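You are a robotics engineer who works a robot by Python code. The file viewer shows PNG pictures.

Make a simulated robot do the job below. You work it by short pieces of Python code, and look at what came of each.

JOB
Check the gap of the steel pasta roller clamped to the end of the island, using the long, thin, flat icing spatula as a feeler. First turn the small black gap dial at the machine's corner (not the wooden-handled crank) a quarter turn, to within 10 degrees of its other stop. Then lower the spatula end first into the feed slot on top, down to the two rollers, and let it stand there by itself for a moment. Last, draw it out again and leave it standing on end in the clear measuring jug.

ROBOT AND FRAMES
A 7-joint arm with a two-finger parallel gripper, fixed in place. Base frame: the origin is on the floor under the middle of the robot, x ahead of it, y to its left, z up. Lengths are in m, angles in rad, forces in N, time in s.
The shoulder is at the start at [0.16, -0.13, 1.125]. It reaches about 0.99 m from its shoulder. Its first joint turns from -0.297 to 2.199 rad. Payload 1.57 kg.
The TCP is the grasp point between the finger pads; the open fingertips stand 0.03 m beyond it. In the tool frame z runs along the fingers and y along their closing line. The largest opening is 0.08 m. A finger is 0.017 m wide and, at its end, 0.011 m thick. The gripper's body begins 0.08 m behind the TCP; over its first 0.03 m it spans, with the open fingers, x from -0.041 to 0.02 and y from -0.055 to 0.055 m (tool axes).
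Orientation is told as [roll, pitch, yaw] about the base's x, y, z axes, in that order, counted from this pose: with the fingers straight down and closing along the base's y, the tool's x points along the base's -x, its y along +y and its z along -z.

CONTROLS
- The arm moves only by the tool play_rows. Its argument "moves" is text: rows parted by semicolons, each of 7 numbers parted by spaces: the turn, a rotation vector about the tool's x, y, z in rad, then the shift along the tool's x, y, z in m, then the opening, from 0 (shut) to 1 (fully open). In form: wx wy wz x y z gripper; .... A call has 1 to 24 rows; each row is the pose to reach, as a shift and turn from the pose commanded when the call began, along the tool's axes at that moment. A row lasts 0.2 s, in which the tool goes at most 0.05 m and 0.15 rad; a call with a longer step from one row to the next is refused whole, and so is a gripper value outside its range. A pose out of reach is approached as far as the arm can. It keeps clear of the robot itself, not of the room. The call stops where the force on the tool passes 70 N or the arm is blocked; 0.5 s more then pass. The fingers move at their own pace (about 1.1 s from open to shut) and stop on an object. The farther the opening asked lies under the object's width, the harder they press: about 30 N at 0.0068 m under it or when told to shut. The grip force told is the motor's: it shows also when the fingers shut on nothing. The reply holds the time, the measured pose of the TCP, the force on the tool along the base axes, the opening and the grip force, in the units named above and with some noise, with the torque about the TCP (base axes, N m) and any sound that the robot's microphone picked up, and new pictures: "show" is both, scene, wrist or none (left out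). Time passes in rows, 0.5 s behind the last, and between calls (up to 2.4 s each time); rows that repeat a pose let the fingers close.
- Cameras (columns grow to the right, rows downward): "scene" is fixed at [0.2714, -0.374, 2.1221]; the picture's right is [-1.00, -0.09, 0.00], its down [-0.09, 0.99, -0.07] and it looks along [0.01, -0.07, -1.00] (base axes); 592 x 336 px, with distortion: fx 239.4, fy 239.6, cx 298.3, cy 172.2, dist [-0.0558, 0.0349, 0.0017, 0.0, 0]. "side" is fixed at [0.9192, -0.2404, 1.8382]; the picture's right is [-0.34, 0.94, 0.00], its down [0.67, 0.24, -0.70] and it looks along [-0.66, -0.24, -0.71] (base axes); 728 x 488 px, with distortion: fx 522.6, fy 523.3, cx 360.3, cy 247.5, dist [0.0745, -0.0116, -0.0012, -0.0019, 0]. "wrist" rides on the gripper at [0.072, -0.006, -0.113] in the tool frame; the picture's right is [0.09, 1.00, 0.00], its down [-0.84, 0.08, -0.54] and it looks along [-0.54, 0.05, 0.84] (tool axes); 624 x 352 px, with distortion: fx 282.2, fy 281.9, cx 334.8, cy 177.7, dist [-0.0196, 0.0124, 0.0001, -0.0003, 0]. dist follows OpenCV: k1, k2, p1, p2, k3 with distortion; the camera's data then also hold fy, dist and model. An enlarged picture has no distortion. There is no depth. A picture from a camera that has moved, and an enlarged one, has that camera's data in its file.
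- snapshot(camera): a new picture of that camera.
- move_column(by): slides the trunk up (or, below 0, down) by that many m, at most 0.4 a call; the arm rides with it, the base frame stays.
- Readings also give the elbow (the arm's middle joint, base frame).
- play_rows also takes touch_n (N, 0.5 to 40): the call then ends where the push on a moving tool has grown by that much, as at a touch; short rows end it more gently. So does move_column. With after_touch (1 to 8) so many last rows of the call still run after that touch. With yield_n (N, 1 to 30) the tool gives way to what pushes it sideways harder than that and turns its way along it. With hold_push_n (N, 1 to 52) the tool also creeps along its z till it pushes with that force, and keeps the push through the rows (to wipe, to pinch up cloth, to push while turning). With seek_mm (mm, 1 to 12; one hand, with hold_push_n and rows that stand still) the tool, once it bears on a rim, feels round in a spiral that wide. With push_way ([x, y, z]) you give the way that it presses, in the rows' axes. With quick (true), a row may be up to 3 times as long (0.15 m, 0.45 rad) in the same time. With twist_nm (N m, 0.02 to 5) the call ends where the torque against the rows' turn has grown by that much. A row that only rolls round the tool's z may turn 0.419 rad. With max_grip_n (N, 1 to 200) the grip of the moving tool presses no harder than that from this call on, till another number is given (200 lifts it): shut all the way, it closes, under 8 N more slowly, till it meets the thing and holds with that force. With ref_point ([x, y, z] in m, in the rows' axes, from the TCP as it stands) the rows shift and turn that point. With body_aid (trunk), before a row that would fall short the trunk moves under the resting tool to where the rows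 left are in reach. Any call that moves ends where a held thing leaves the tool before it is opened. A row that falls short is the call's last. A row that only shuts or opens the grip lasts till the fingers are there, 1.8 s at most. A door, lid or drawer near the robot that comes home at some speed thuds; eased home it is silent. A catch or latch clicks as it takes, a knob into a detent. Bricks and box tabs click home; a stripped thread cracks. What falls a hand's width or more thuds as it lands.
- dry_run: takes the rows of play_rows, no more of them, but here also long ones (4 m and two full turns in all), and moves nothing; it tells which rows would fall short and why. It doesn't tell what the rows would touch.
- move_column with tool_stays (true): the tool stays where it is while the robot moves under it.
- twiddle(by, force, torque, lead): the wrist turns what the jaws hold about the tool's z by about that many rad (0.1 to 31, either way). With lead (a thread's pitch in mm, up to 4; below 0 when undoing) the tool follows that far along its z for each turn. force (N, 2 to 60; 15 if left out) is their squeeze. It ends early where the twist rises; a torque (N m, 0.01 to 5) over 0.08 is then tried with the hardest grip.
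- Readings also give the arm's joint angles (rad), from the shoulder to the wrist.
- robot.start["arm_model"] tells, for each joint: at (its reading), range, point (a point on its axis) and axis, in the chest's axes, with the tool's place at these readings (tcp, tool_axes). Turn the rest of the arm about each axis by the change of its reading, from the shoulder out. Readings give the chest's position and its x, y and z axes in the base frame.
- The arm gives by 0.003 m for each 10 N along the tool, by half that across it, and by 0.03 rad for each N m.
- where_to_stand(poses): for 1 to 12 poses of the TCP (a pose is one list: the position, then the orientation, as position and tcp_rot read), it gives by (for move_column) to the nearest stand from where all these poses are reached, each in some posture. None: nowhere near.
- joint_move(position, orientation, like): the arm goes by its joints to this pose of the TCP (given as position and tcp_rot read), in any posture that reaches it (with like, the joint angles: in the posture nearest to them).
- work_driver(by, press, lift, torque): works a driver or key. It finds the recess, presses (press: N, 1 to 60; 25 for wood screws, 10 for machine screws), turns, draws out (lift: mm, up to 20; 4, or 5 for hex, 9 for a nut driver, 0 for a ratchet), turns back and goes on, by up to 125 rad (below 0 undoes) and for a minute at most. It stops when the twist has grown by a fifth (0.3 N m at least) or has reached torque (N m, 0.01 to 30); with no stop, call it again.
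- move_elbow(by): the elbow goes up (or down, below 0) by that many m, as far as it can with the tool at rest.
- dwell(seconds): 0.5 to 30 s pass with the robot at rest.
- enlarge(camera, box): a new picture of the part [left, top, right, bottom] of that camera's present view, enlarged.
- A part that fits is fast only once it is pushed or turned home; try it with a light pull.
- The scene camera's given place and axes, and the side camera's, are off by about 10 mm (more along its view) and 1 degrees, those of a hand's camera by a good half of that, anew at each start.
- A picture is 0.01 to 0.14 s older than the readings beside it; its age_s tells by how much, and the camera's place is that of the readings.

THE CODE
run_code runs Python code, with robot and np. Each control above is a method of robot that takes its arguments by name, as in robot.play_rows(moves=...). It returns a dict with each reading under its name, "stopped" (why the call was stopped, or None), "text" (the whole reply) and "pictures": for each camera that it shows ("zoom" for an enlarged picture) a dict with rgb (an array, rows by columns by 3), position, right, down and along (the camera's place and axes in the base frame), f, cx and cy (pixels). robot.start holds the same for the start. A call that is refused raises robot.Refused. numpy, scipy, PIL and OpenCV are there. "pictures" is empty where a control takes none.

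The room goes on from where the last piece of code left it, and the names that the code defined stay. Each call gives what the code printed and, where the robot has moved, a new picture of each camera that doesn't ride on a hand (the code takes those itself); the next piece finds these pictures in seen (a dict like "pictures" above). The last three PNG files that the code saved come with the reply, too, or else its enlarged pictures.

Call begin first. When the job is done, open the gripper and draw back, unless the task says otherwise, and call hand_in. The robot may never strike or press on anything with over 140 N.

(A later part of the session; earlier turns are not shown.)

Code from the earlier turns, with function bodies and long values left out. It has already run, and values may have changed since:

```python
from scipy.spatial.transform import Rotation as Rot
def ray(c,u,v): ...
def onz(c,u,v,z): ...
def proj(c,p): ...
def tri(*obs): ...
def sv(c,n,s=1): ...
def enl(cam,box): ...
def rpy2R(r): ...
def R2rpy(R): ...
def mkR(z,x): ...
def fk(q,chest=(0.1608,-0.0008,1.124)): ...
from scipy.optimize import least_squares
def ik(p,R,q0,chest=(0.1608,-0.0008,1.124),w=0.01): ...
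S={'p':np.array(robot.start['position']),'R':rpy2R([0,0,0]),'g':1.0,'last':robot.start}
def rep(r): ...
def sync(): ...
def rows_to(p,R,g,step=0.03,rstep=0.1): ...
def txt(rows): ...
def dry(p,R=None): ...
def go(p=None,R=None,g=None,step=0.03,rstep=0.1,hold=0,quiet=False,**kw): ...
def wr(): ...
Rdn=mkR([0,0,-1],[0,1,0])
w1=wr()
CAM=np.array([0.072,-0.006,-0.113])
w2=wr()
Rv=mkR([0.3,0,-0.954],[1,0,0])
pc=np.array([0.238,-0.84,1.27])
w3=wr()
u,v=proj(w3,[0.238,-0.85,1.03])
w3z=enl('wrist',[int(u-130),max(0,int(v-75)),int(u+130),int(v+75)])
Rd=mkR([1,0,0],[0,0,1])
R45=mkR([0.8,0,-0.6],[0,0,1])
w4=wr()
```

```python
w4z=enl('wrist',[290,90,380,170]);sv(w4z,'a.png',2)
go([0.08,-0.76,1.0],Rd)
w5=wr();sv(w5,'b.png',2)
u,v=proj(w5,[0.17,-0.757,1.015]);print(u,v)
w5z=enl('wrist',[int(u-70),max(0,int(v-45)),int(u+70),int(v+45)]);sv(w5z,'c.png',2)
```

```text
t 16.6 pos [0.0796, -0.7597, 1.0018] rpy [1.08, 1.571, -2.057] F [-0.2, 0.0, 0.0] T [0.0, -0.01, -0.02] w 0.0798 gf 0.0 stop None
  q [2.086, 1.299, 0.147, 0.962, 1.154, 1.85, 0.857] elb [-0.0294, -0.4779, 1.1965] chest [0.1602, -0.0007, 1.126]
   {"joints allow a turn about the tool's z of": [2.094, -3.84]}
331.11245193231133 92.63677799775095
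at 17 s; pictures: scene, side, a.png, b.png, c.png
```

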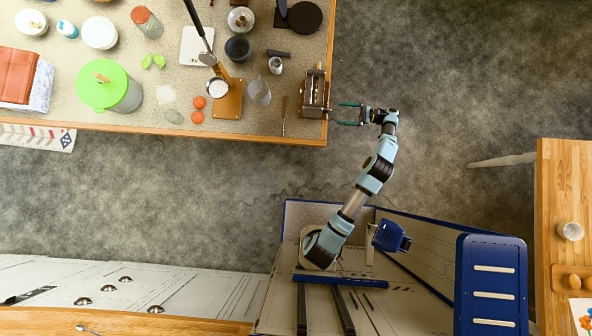

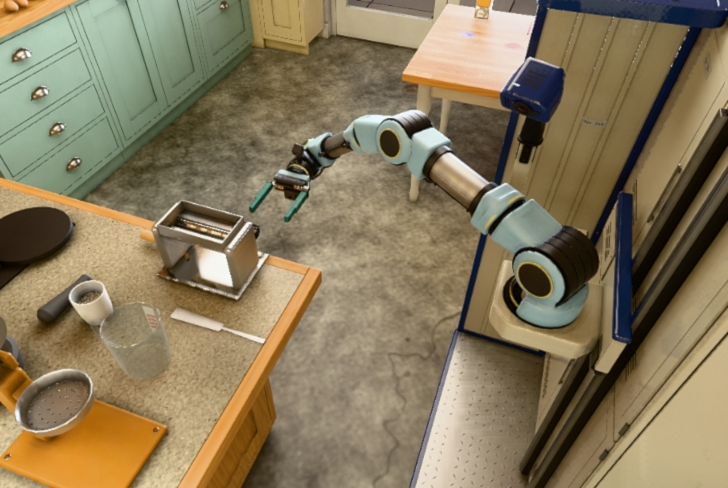

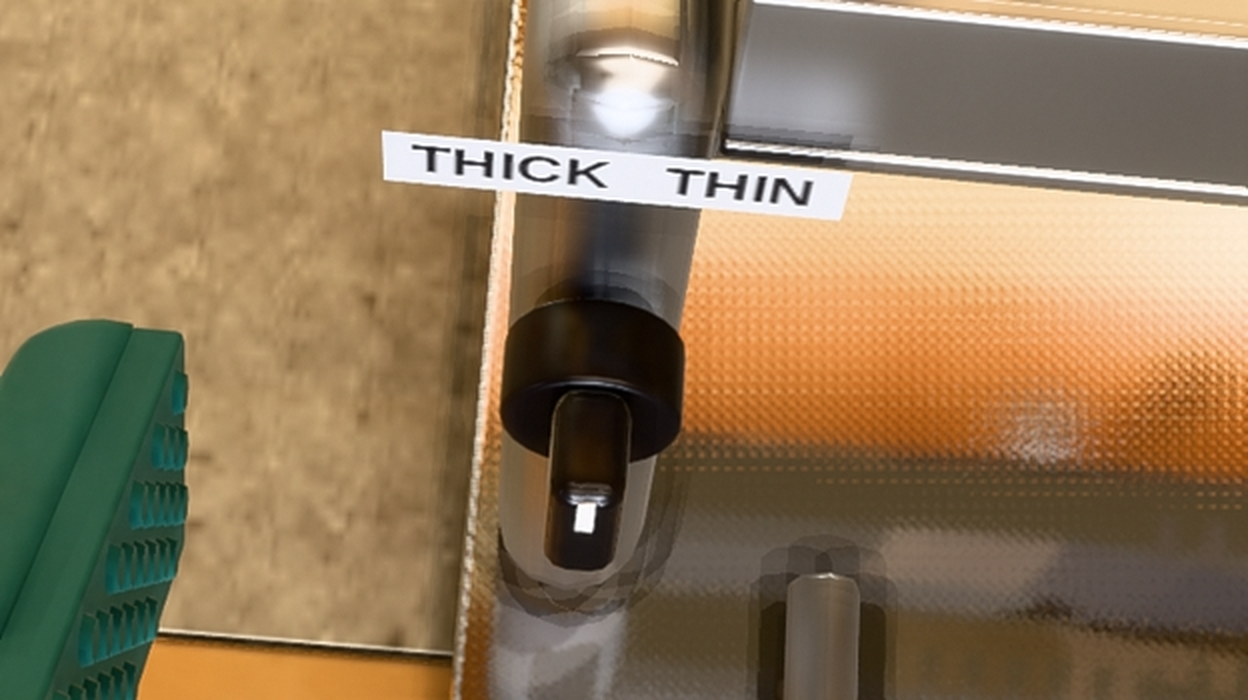

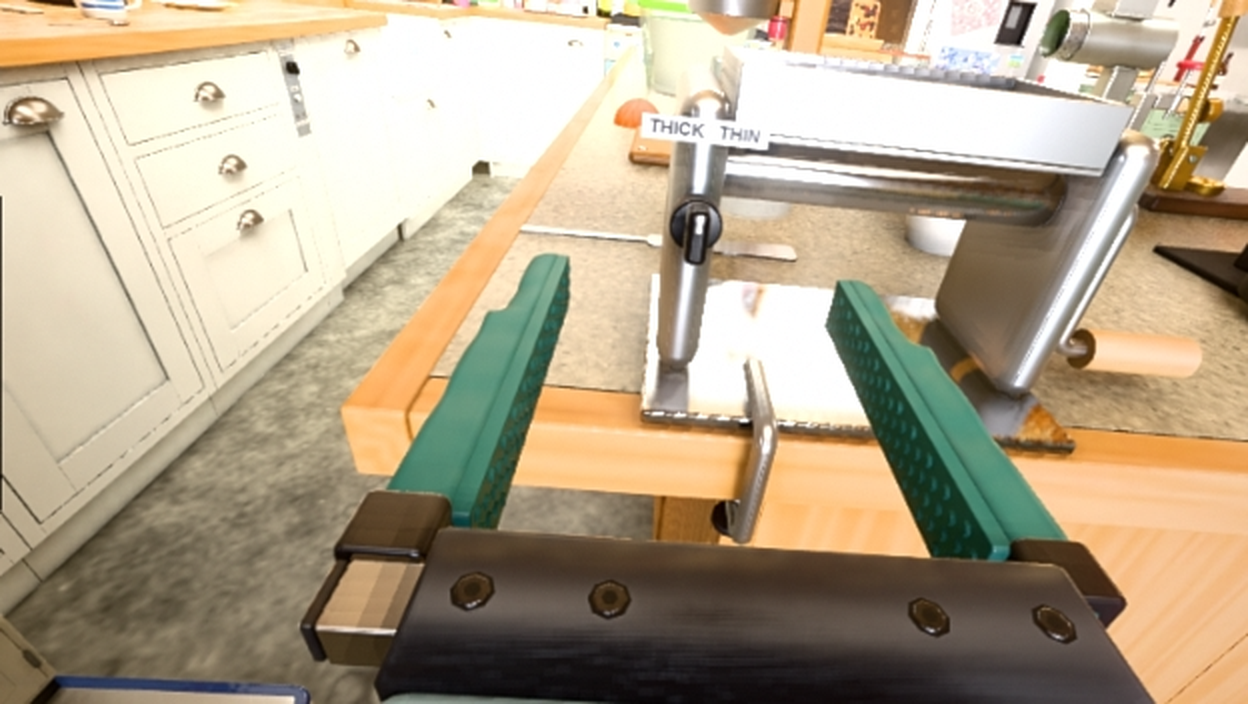

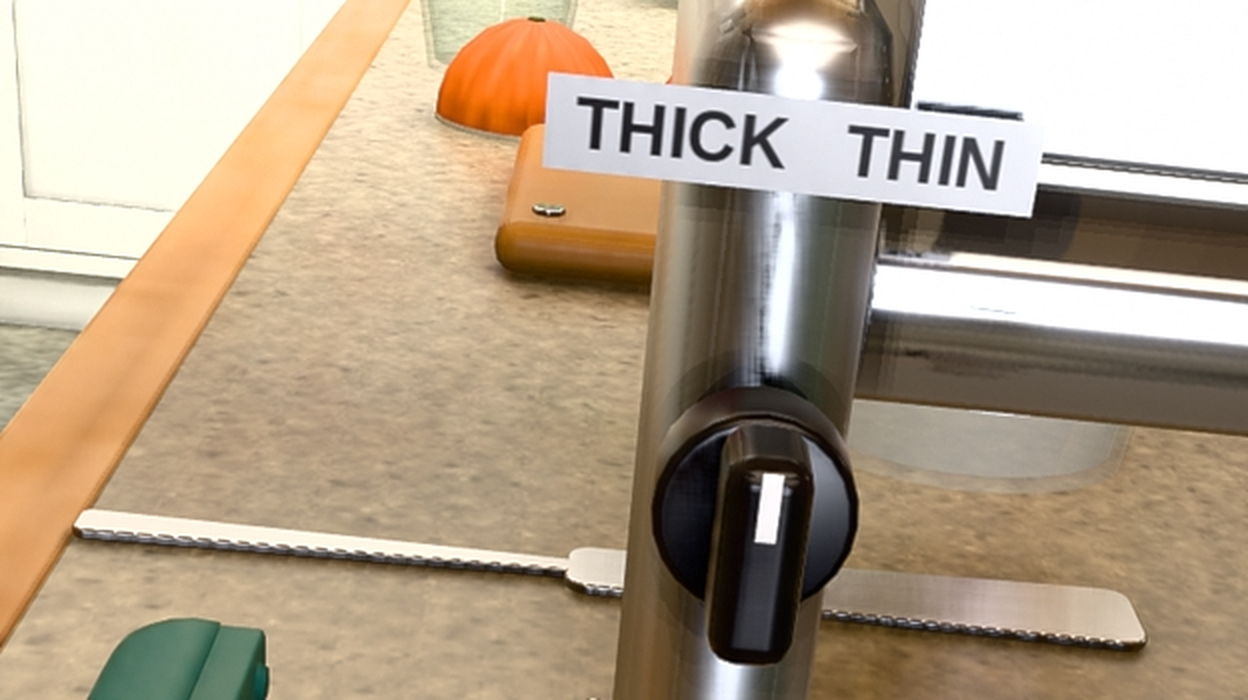

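```python
def T2(*obs): return tri(*[(c,(u+.5)/2-.5,(v+.5)/2-.5) for c,u,v in obs])
print('mark bot',T2((w4z,583,532),(w5z,766,543)))
print('mark top',T2((w4z,586,505),(w5z,773,474)))
print('label',T2((w4z,382,131),(w5z,548,72)),T2((w4z,385,180),(w5z,542,166)),T2((w4z,853,172),(w5z,1043,122)),T2((w4z,840,220),(w5z,1032,217)),sep='\n')
print('bar bottom',T2((w4z,580,570),(w5z,748,663)))
# view with the hand rolled 90 deg
Rd90=mkR([1,0,0],[0,-1,0])
go([0.09,-0.757,1.0],Rd90,rstep=0.14)
w6=wr();sv(w6,'a.png',2)
u,v=proj(w6,[0.17,-0.757,1.005]);print(u,v)
w6z=enl('wrist',[int(u-70),max(0,int(v-45)),int(u+70),int(v+45)]);sv(w6z,'b.png',2)
```

```text
mark bot (array([ 0.1602, -0.7719,  1.0019]), [0.0006, 0.0006])
mark top (array([ 0.1603, -0.7718,  1.0085]), [0.0006, 0.0006])
label
(array([ 0.1861, -0.7482,  1.0361]), [0.0006, 0.0006])
(array([ 0.186 , -0.7483,  1.0277]), [0.0007, 0.0007])
(array([ 0.1862, -0.7955,  1.0361]), [0.0009, 0.0009])
(array([ 0.186 , -0.7958,  1.0275]), [0.0006, 0.0006])
bar bottom (array([ 0.1615, -0.772 ,  0.9892]), [0.0008, 0.0008])
t 19.3 pos [0.0894, -0.7569, 1.0015] rpy [-1.574, 0.002, 1.572] F [-1.1, 0.1, 0.3] T [0.01, 0.0, 0.0] w 0.0798 gf 0.0 stop None
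  q [2.026, 1.279, 0.035, 1.005, 1.246, 1.885, 2.382] elb [-0.0123, -0.4859, 1.2051] chest [0.1603, -0.0007, 1.126]
   {"joints allow a turn about the tool's z of": [0.524, -5.411]}
327.71136965162873 116.95256307490664
at 19 s; pictures: scene, side, a.png, b.png
```

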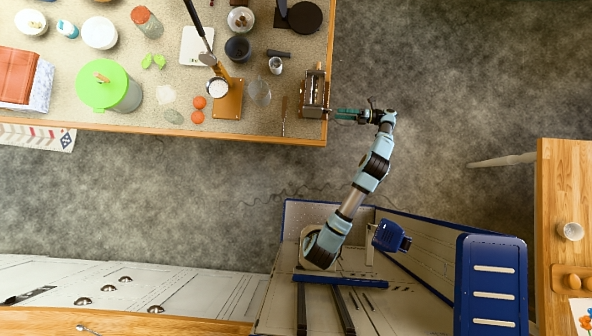

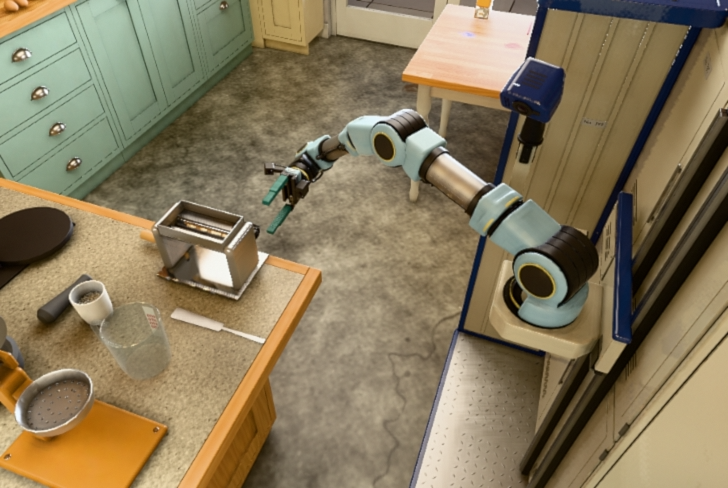

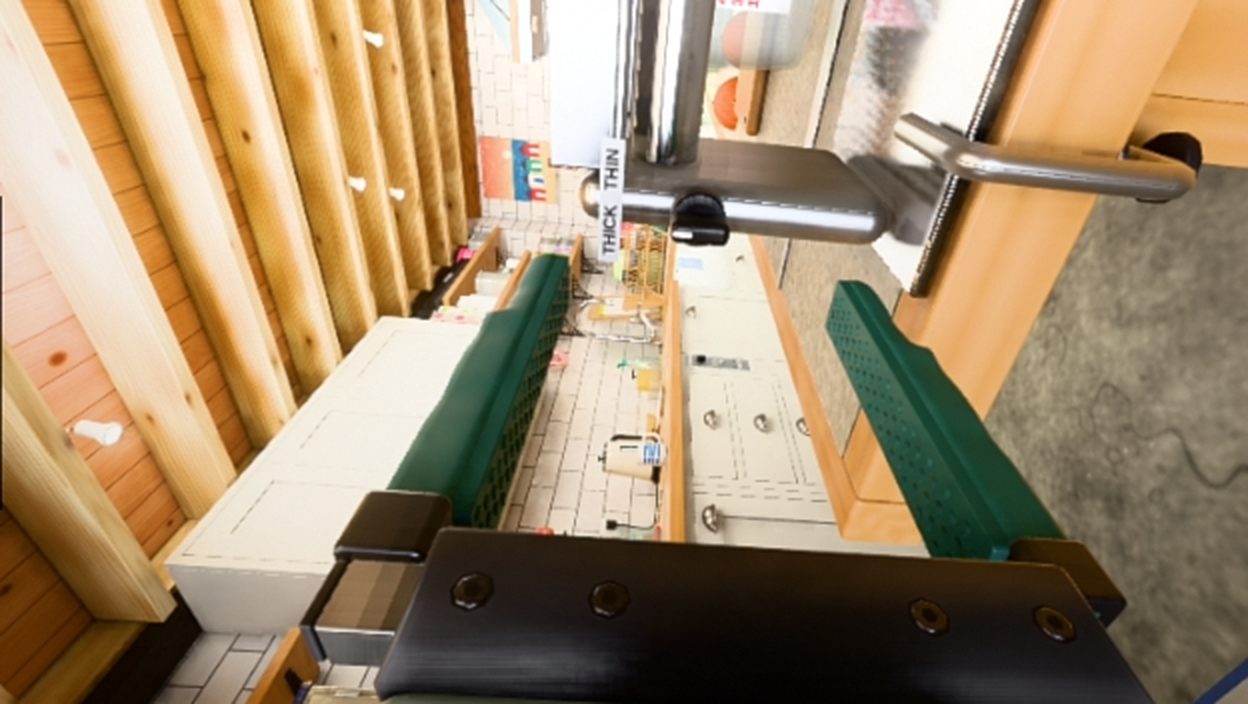

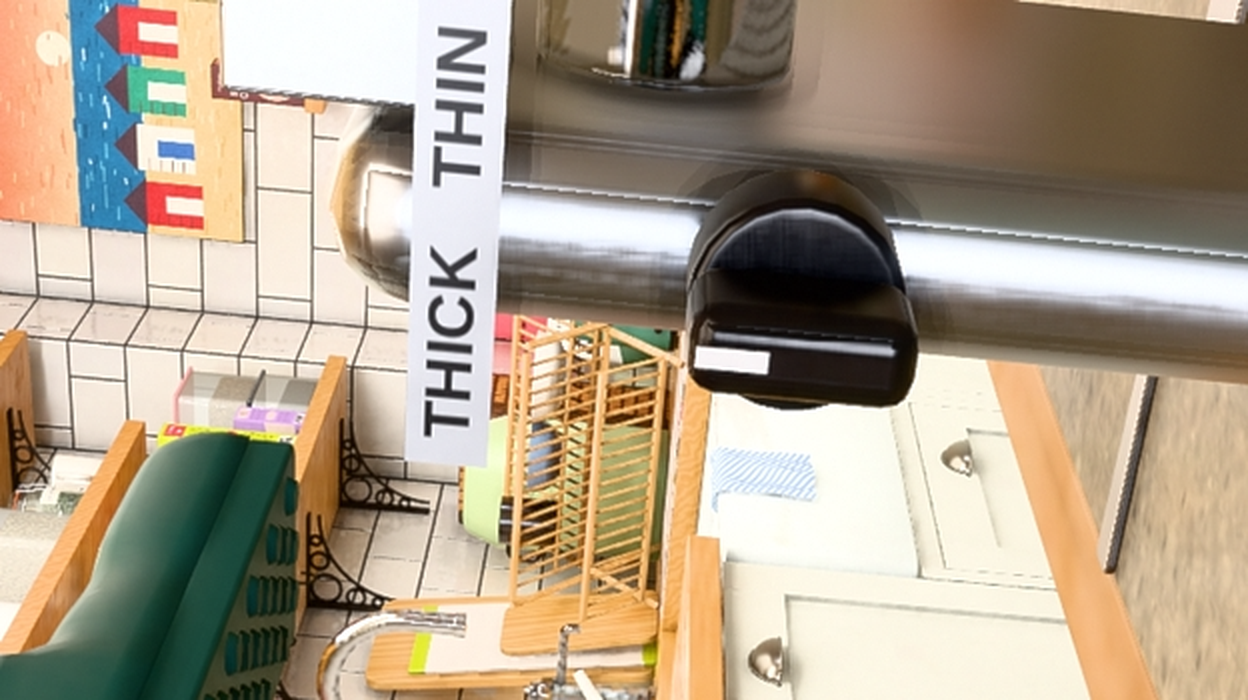

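```python
go([0.10,-0.772,1.0],Rd,rstep=0.14,quiet=True)
w7=wr()
u,v=proj(w7,[0.17,-0.772,1.015])
w7z=enl('wrist',[int(u-70),max(0,int(v-45)),int(u+70),int(v+45)]);sv(w7z,'a.png',2)
go([0.10,-0.772,1.0],mkR([1,0,0],[0,1,0]),rstep=0.14)
w8=wr();sv(w8,'c.png',2)
u,v=proj(w8,[0.17,-0.772,1.01]);print(u,v)
w8z=enl('wrist',[int(u-80),max(0,int(v-55)),int(u+80),int(v+45)]);sv(w8z,'b.png',2)
```

```text
t 24.9 pos [0.0991, -0.7708, 1.0009] rpy [1.571, -0.002, -1.569] F [-0.6, -0.1, 0.2] T [-0.01, 0.0, -0.01] w 0.0798 gf 0.1 stop None
  q [2.096, 1.311, 0.246, 0.948, 1.098, 1.785, -0.679] elb [-0.0312, -0.4803, 1.1918] chest [0.1597, 0.0003, 1.1239]
   {"joints allow a turn about the tool's z of": [3.665, -2.269]}
350.3732420588729 122.44795629765522
at 25 s; pictures: scene, side, a.png, c.png, b.png
```

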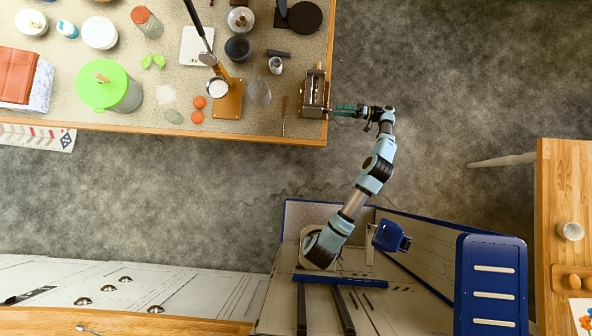

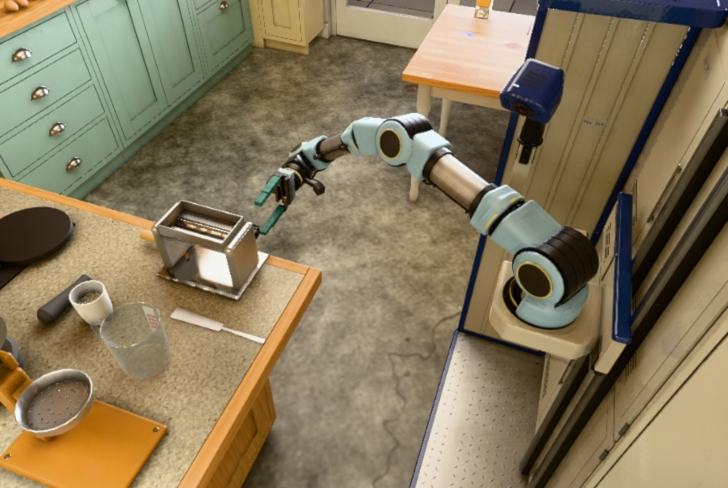

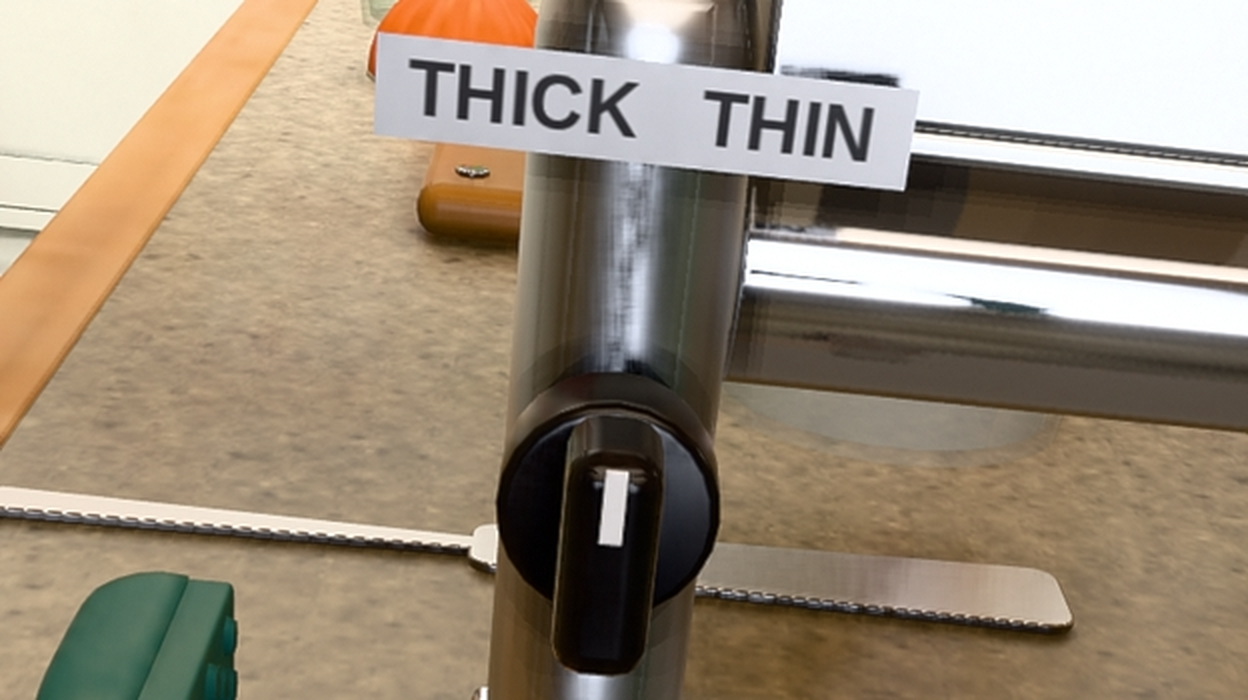

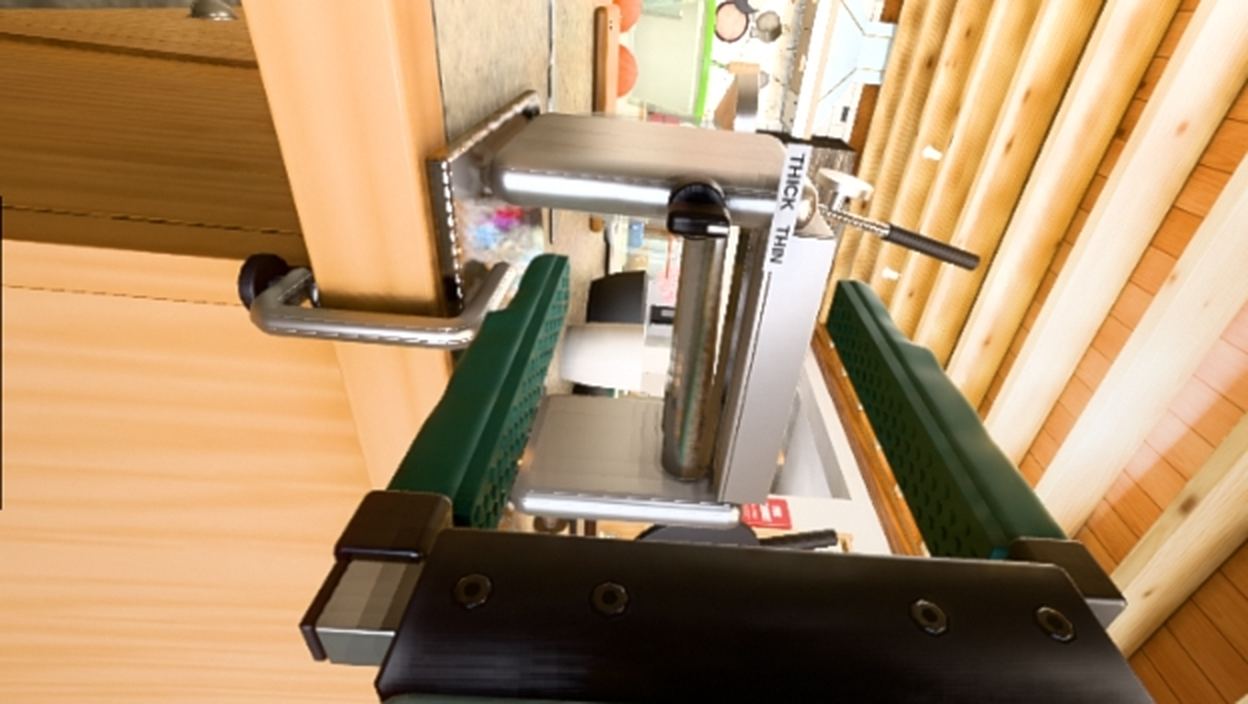

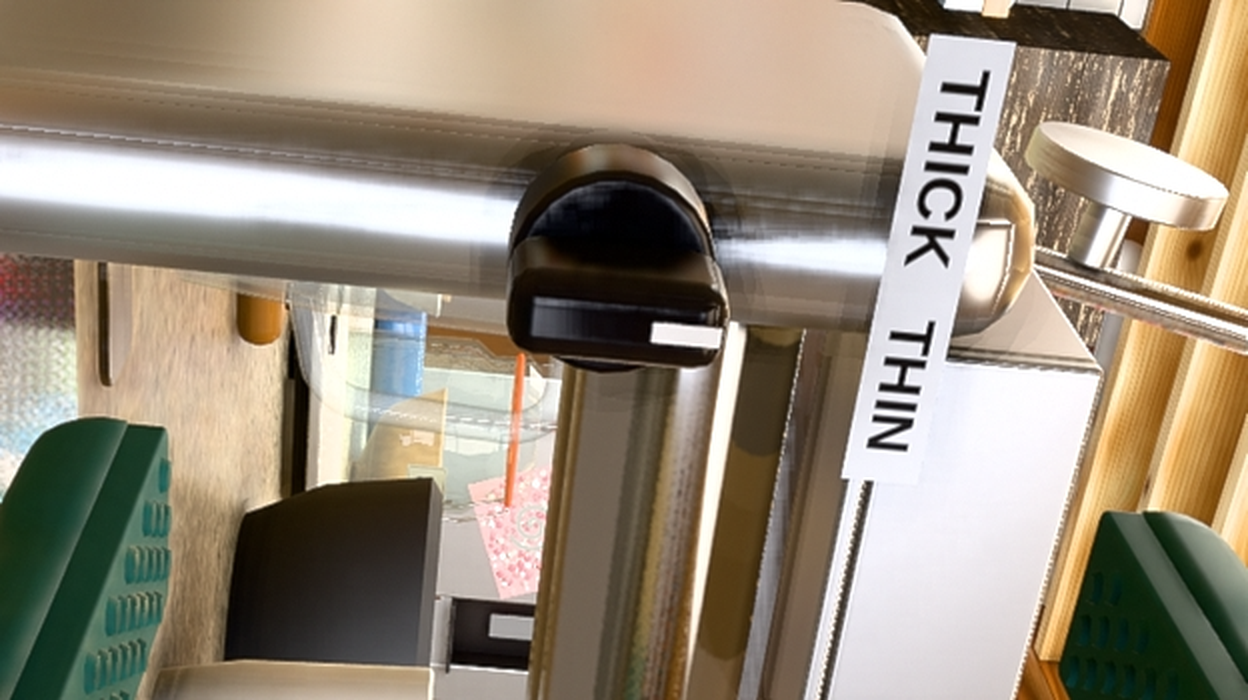

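```python
def h(u,s=2): return (u+.5)/s-.5
OB={'mb':[(w4z,583,532),(w5z,766,543),(w6z,769,363),(w7z,610,545),(w8z,651,333)],
'mt':[(w4z,586,505),(w5z,773,474),(w6z,696,357),(w7z,617,471),(w8z,720,339)],
'TL':[(w4z,382,131),(w5z,548,72),(w6z,405,460),(w7z,379,33),(w8z,1016,42)],
'BL':[(w4z,385,180),(w5z,542,166),(w6z,486,467),(w7z,374,134),(w8z,930,35)],
'TR':[(w4z,853,172),(w5z,1043,122),(w7z,919,90),(w8z,918,485)],
'BR':[(w4z,840,220),(w5z,1032,217),(w7z,905,191),(w8z,841,477)],
'trim':[(w2,310,38),(w3,362,265),(w4,474,320),(w5,430,378)],
'hend':[(w2,685,76),(w4,518,85),(w5z,76,520)],
'h++':[(w3z,245,47),(w4,707,32)],'h+-':[(w3z,1203,143),(w4,1012,67)],
'h-+':[(w2,226,412),(w4,697,180),(w8z,1101,371)],
'neck':[(w1,789,160),(w2,668,250),(w4,646,97),(w5z,567,566)],
'tip':[(w1,760,301),(w2,655,397),(w5z,1140,612),(w7z,1066,595)]}
def corr(c,x):
    B=np.column_stack([c['right'],c['down'],c['along']]);d=dict(c)
    d['position']=np.array(c['position'])+B@x[:3];B2=B@Rot.from_rotvec(x[3:6]).as_matrix()
    d['right'],d['down'],d['along']=B2.T
    return d
def res(x,pr=False):
    out=[x[:3]/0.005*0.0005,x[3:]/0.01*0.0005]
    for k,L in OB.items():
        rs=[ray(corr(c,x),h(u),h(v)) for c,u,v in L]
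        Ms=[np.eye(3)-np.outer(d,d) for o,d in rs]
        p=np.linalg.solve(sum(Ms),sum(M@o for M,(o,d) in zip(Ms,rs)))
        e=[M@(p-o) for M,(o,d) in zip(Ms,rs)]
        wgt=1 if k in('mb','mt','TL','BL','TR','BR') else 0.5
        out+=[wgt*a for a in e]
        if pr: print(k,p,np.round([np.linalg.norm(a)*1000 for a in e],1))
    return np.concatenate(out)
res(np.zeros(6),True)
s=least_squares(res,np.zeros(6),x_scale=0.01);XC=s.x;print(XC);res(XC,True)
# finger tip check in tool frame
ct={'position':CAM,'f':282.2,'fy':281.9,'cx':334.8,'cy':177.7,'dist':w1['dist']}
Rt=rpy2R(robot.start['tcp_rot']);w0=robot.start['pictures']['wrist']
for k in('right','down','along'): ct[k]=Rt.T@w0[k]
for c in (ct,corr(ct,XC)):
    print([onz(c,h(u),h(v),0.03) for u,v in[(568,256),(838,281)]])
```

```text
mb [ 0.1581 -0.7681  1.0026] [ 4.6  3.1 10.9  3.4 10. ]
mt [ 0.1582 -0.768   1.0089] [ 4.7  3.  10.9  3.5  9.9]
TL [ 0.1838 -0.7447  1.036 ] [ 4.6  3.1 10.8  3.9  9.8]
BL [ 0.1837 -0.7448  1.0277] [ 4.7  3.  10.8  3.7  9.8]
TR [ 0.1836 -0.7925  1.0393] [3.3 3.1 3.6 8.6]
BR [ 0.1835 -0.7927  1.0309] [3.2 3.3 3.6 8.8]
trim [ 0.1876 -0.6517  0.8996] [8.  8.1 2.2 6.4]
hend [ 0.3879 -0.65    0.9047] [5.1 4.7 4.6]
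h++ [ 0.2784 -0.7862  1.0515] [1.9 1.9]
h+- [ 0.2772 -0.9352  1.052 ] [1.1 1.1]
h-+ [ 0.1973 -0.7773  1.0539] [10.5  6.9 11.1]
neck [ 0.3885 -0.7482  0.9033] [3.5 4.8 5.5 5.8]
tip [ 0.3882 -0.8643  0.9065] [3.9 7.6 6.1 5.3]
[-0.0079  0.0029 -0.0139  0.0003 -0.0071 -0.0016]
mb [ 0.1574 -0.7622  1.0021] [0.3 0.3 0.4 0.1 0.1]
mt [ 0.1575 -0.7621  1.0089] [0.3 0.3 0.5 0.1 0.1]
TL [ 0.1843 -0.7375  1.0381] [0.4 0.3 0.4 0.1 0.3]
BL [ 0.1842 -0.7375  1.0293] [0.5 0.3 0.4 0.1 0.4]
TR [ 0.1847 -0.787   1.0379] [0.5 0.5 0.3 0.2]
BR [ 0.1847 -0.7872  1.0289] [0.3 0.3 0.2 0.3]
trim [ 0.1794 -0.6413  0.9076] [0.5 0.8 0.2 0.3]
hend [ 0.3777 -0.6408  0.9125] [0.5 0.6 0.9]
h++ [ 0.2799 -0.7751  1.0556] [0.5 0.5]
h+- [ 0.2791 -0.9305  1.0546] [0.4 0.4]
h-+ [ 0.1902 -0.7732  1.0571] [0.2 0.1 0.3]
neck [ 0.3778 -0.7407  0.9124] [1.  0.7 0.6 1.2]
tip [ 0.3773 -0.858   0.9126] [1.3 1.5 0.7 0.3]
[array([ 0.0098, -0.0281,  0.03  ]), array([0.0091, 0.0467, 0.03  ])]
[array([ 0.0082, -0.0397,  0.03  ]), array([0.0076, 0.0419, 0.03  ])]
at 25 s; pictures: none, as the robot has not moved
```

```python
def wr(): return corr(robot.snapshot(camera='wrist')['pictures']['wrist'],XC)
def wz(p,hw=70,hh=40):
    c=robot.snapshot(camera='wrist')['pictures']['wrist'];u,v=proj(corr(c,XC),p)
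    u=min(max(u,hw),624-hw);v=min(max(v,hh),352-hh)
    return corr(enl('wrist',[int(u-hw),int(v-hh),int(u+hw),int(v+hh)]),XC)
D=np.array([0.1574,-0.7622,0.9988])
go([0.11,D[1],D[2]],Rd,g=0.35,rstep=0.14,hold=1)
r=go([0.138,D[1],D[2]],Rd,step=0.005,touch_n=4)
a=wz(D,80,45);sv(a,'a.png',2)
b=enl('scene',[305,90,360,125]);sv(b,'b.png',2)
```

```text
t 28.0 pos [0.1097, -0.7604, 0.9992] rpy [0.901, 1.569, -2.235] F [0.6, -1.0, 0.3] T [-0.01, 0.01, 0.02] w 0.0284 gf 0.1 stop None
  q [2.026, 1.265, 0.093, 1.031, 1.215, 1.831, 0.817] elb [-0.0109, -0.4853, 1.2092] chest [0.1593, -0.0016, 1.1232]
   {"joints allow a turn about the tool's z of": [2.094, -3.84]}
t 29.7 pos [0.1384, -0.7627, 1.0] rpy [1.091, 1.567, -2.05] F [0.3, -0.6, -0.2] T [0.02, 0.0, 0.03] w 0.0284 gf 0.0 stop None
  q [1.997, 1.237, 0.106, 1.096, 1.223, 1.785, 0.787] elb [0.0018, -0.4893, 1.2167] chest [0.1593, -0.0016, 1.1232]
   {"joints allow a turn about the tool's z of": [2.269, -3.84]}
at 30 s; pictures: scene, side, a.png, b.png
```

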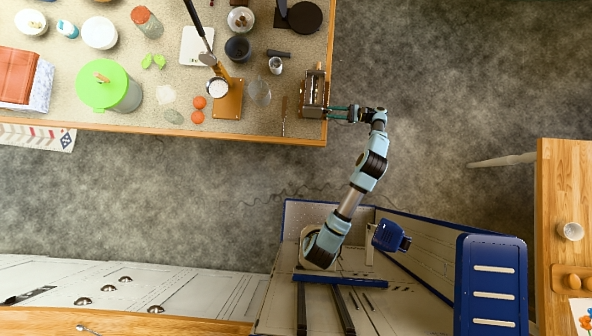

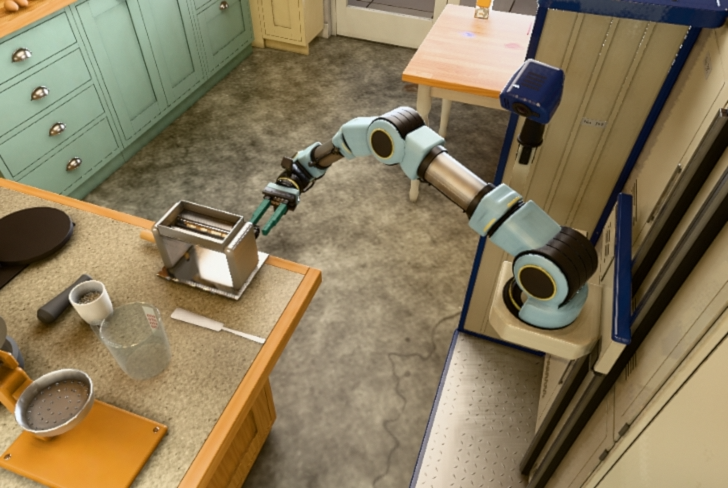

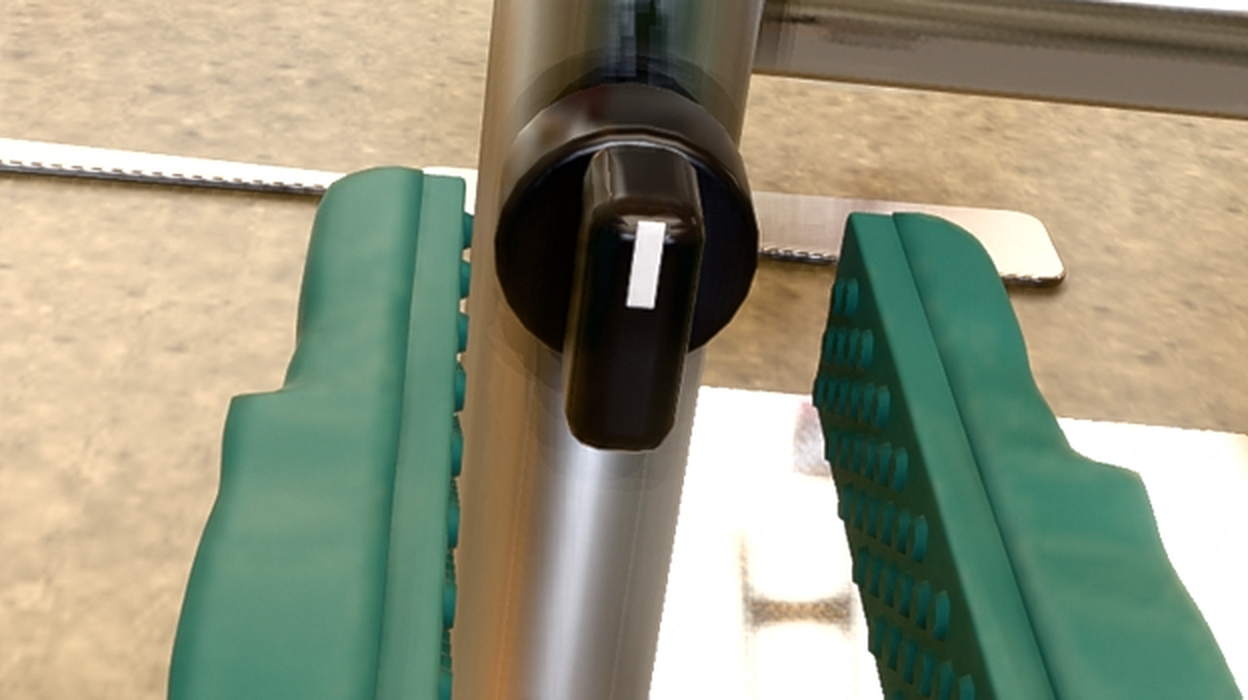

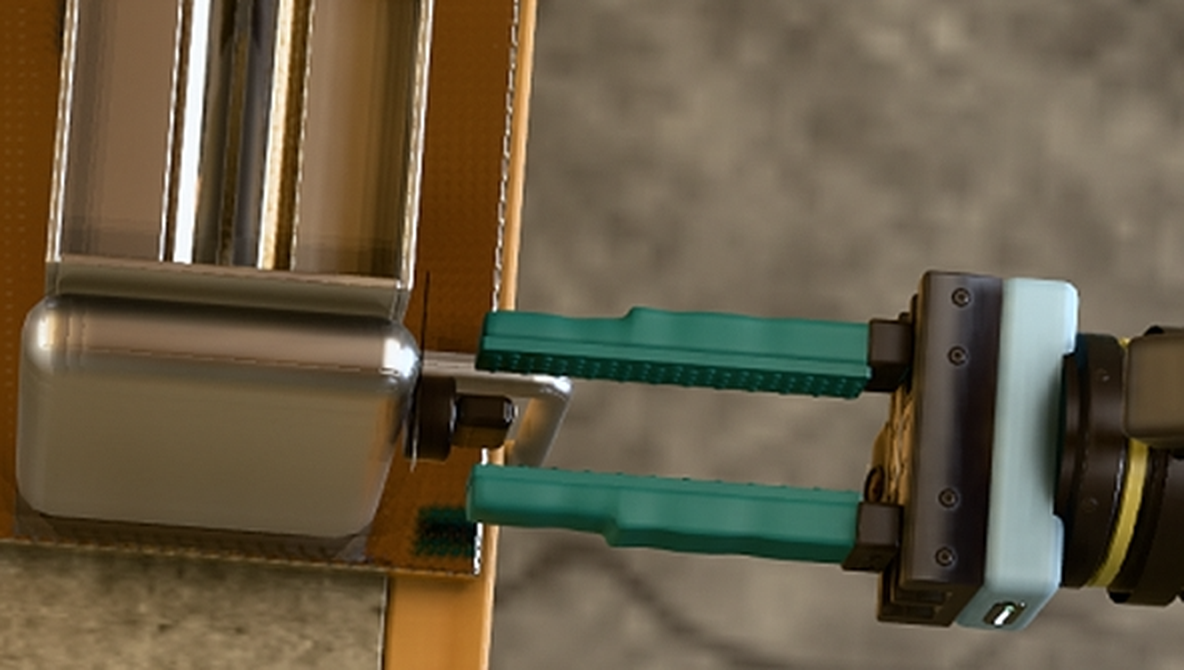

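```python
go(S['p']+[0.002,0.0008,-0.0007],step=0.002,touch_n=4)
go(g=0.0,hold=6,max_grip_n=20)
def rollz(a): return S['R']@Rot.from_rotvec([0,0,a]).as_matrix()
r=go(R=rollz(0.2),rstep=0.02,twist_nm=0.2)
print(r['text'])
a=wz(D,80,45);sv(a,'a.png',2)
```

```text
t 30.4 pos [0.1399, -0.761, 0.9991] rpy [1.198, 1.567, -1.942] F [0.2, -0.8, 1.0] T [-0.01, -0.01, -0.01] w 0.0284 gf 0.0 stop None
  q [1.995, 1.236, 0.106, 1.105, 1.223, 1.782, 0.782] elb [0.0034, -0.4915, 1.2189] chest [0.1593, -0.0016, 1.1232]
   {"joints allow a turn about the tool's z of": [2.269, -3.84]}
t 32.8 pos [0.14, -0.7608, 0.9992] rpy [0.168, 1.568, -2.973] F [-0.2, 2.2, 3.0] T [0.02, -0.02, 0.0] w 0.0091 gf 18.3 stop None
  q [1.995, 1.236, 0.106, 1.105, 1.223, 1.782, 0.785] elb [0.0034, -0.4915, 1.2189] chest [0.1593, -0.0013, 1.1232]
   {'mean force': [0.08, 1.58, 1.52], "joints allow a turn about the tool's z of": [2.269, -3.84]}
t 35.3 pos [0.14, -0.7606, 0.9992] rpy [-1.568, 1.37, 1.576] F [-0.8, 2.7, 0.4] T [-0.03, -0.11, 0.0] w 0.0091 gf 18.2 stop None
  q [1.99, 1.234, 0.093, 1.107, 1.234, 1.789, 0.983] elb [0.0022, -0.4888, 1.2192] chest [0.1592, -0.0015, 1.1232]
   {"joints allow a turn about the tool's z of": [1.92, -4.014]}
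time: 35.3
position: [0.14, -0.7606, 0.9992]
tcp_rot: [-1.568, 1.37, 1.576]
ft_force: [-0.8, 2.7, 0.4]
torque: [-0.03, -0.11, 0.0]
grip_width: 0.0091
grip_force: 18.2
joint angles: [1.99, 1.234, 0.093, 1.107, 1.234, 1.789, 0.983]
elbow: [0.0022, -0.4888, 1.2192]
joints allow a turn about the tool's z of: [1.92, -4.014]
trunk travel left (down, up): [-0.7, 0.09]
chest position: [0.1592, -0.0015, 1.1232]
chest axes: [[1.0, 0.0, 0.0001], [0.0, 1.0, 0.0006], [-0.0001, -0.0006, 1.0]]
at 35 s; pictures: scene, side, a.png
```

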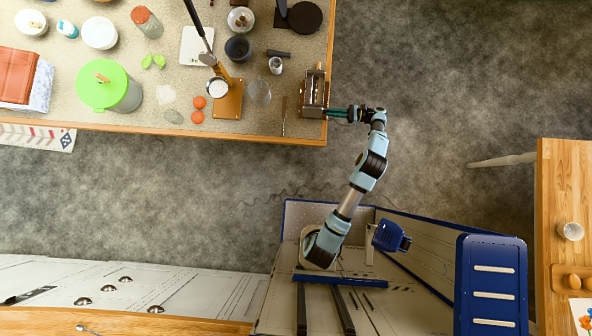

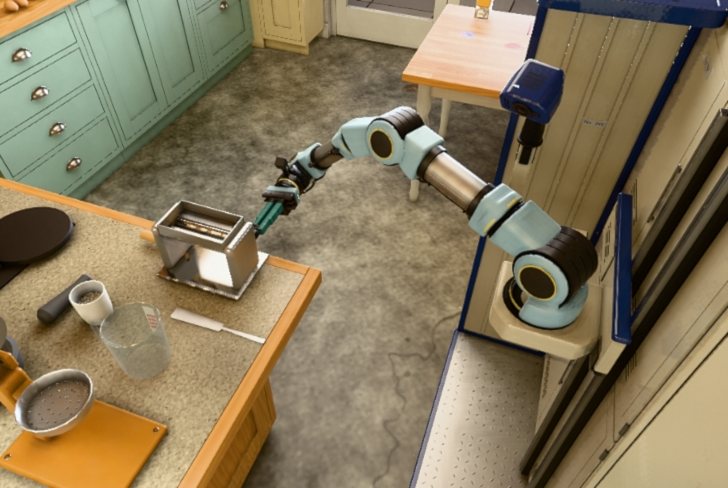

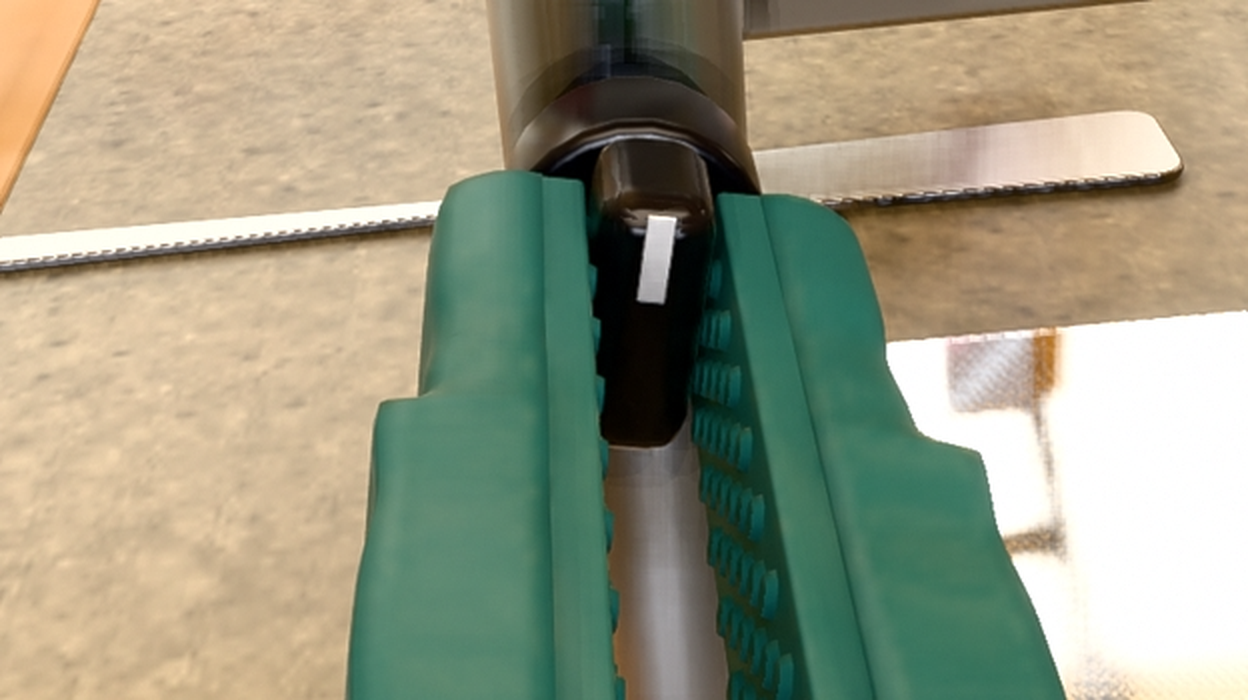

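```python
def ang(): 
    R=rpy2R(S['last']['tcp_rot']);return np.degrees(np.arctan2(-R[1,0],R[2,0]))
for tgt in (0.6,1.0,1.4):
    r=go(R=Rd@Rot.from_rotvec([0,0,tgt]).as_matrix(),rstep=0.04,twist_nm=0.2);print(ang())
    if r['stopped'] or np.linalg.norm(r['ft_force'])>12: break
a=wz(D,80,45);sv(a,'a.png',2)
```

```text
t 37.6 pos [0.1392, -0.7608, 0.9987] rpy [-1.57, 0.973, 1.571] F [0.1, 3.9, 2.9] T [-0.05, 0.04, -0.06] w 0.0091 gf 18.0 stop None
  q [1.976, 1.234, 0.068, 1.108, 1.255, 1.801, 1.374] elb [0.0054, -0.4939, 1.2195] chest [0.1593, -0.0014, 1.1232]
   {"joints allow a turn about the tool's z of": [1.571, -4.363]}
34.25120598091043
t 40.0 pos [0.1392, -0.7606, 0.9989] rpy [-1.574, 0.571, 1.57] F [-1.7, 7.2, 2.7] T [-0.03, -0.06, -0.06] w 0.0091 gf 17.9 stop None
  q [1.953, 1.234, 0.021, 1.107, 1.29, 1.826, 1.766] elb [0.0143, -0.4945, 1.2197] chest [0.1593, 0.0003, 1.1238]
   {"joints allow a turn about the tool's z of": [1.222, -4.887]}
57.28410163703697
t 42.2 pos [0.1392, -0.7605, 0.9992] rpy [-1.571, 0.174, 1.572] F [-0.2, 6.9, 2.3] T [-0.05, -0.06, 0.0] w 0.0091 gf 18.0 stop None
  q [1.943, 1.232, 0.0, 1.107, 1.306, 1.836, 2.162] elb [0.0166, -0.4944, 1.2237] chest [0.1594, 0.0004, 1.1237]
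   {"joints allow a turn about the tool's z of": [0.873, -5.236]}
80.03052728758244
at 42 s; pictures: scene, side, a.png
```

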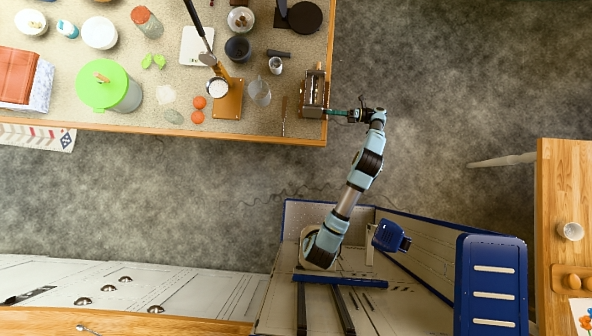

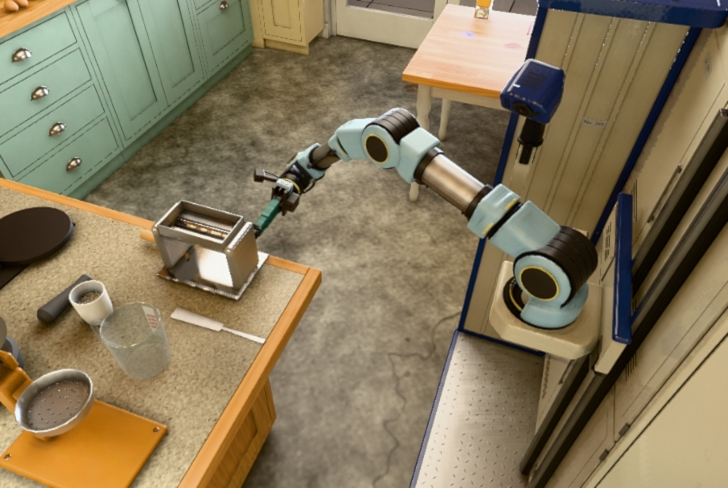

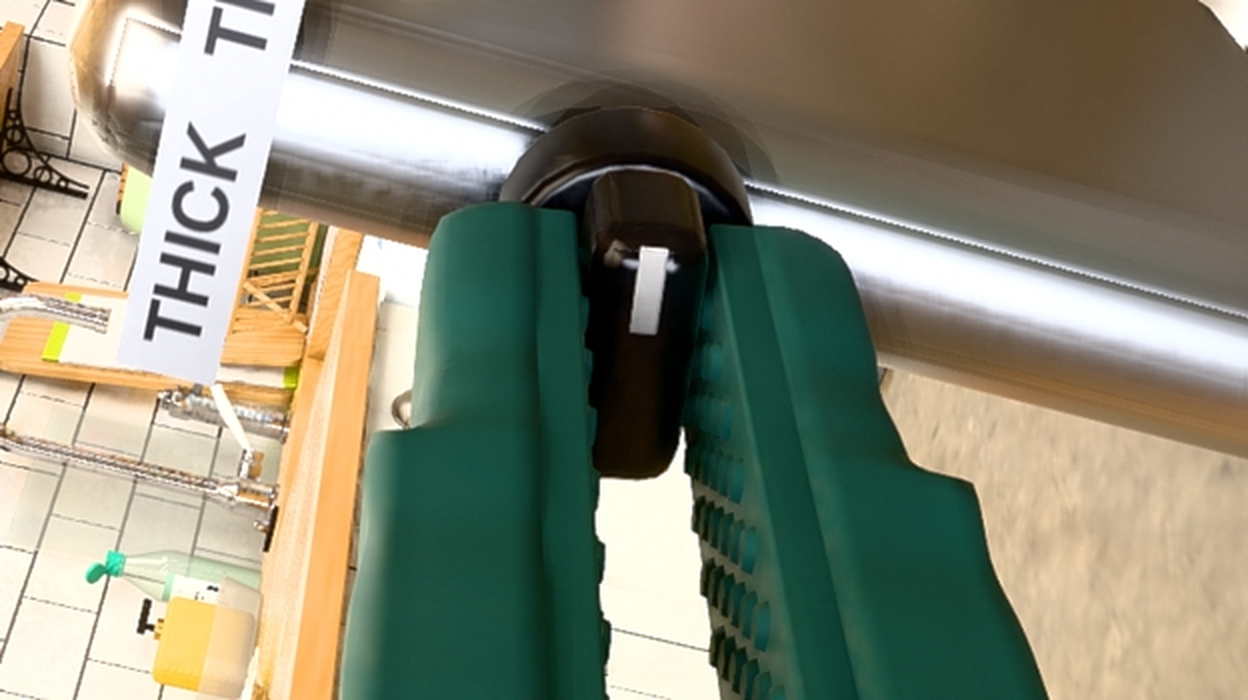

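```python
r=go(S['p']+[0,0.0007,0.0002],R=Rd@Rot.from_rotvec([0,0,1.66]).as_matrix(),rstep=0.012,twist_nm=0.08);print(ang());print(r['text'])
a=wz(D,80,45);sv(a,'a.png',2)
```

```text
t 45.8 pos [0.1395, -0.7599, 1.0] rpy [-1.571, -0.002, 1.577] F [-0.7, 3.2, -0.9] T [-0.04, 0.0, -0.07] w 0.0091 gf 18.0 stop stopped in row 17: the torque grew by the amount asked; the commanded pose is now the measured one
  q [1.939, 1.234, -0.007, 1.105, 1.309, 1.843, 2.337] elb [0.0211, -0.4983, 1.2224] chest [0.1594, 0.0001, 1.1237]
   {"joints allow a turn about the tool's z of": [0.698, -5.411], 'stopped in row 17': 'the torque grew by the amount asked; the commanded pose is now the measured one'}
90.11459376411588
time: 45.8
position: [0.1395, -0.7599, 1.0]
tcp_rot: [-1.571, -0.002, 1.577]
ft_force: [-0.7, 3.2, -0.9]
torque: [-0.04, 0.0, -0.07]
grip_width: 0.0091
grip_force: 18.0
joint angles: [1.939, 1.234, -0.007, 1.105, 1.309, 1.843, 2.337]
elbow: [0.0211, -0.4983, 1.2224]
joints allow a turn about the tool's z of: [0.698, -5.411]
trunk travel left (down, up): [-0.699, 0.091]
chest position: [0.1594, 0.0001, 1.1237]
chest axes: [[1.0, 0.0, 0.0], [0.0, 1.0, 0.0006], [0.0, -0.0006, 1.0]]
stopped in row 17: the torque grew by the amount asked; the commanded pose is now the measured one
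at 46 s; pictures: scene, side, a.png
```

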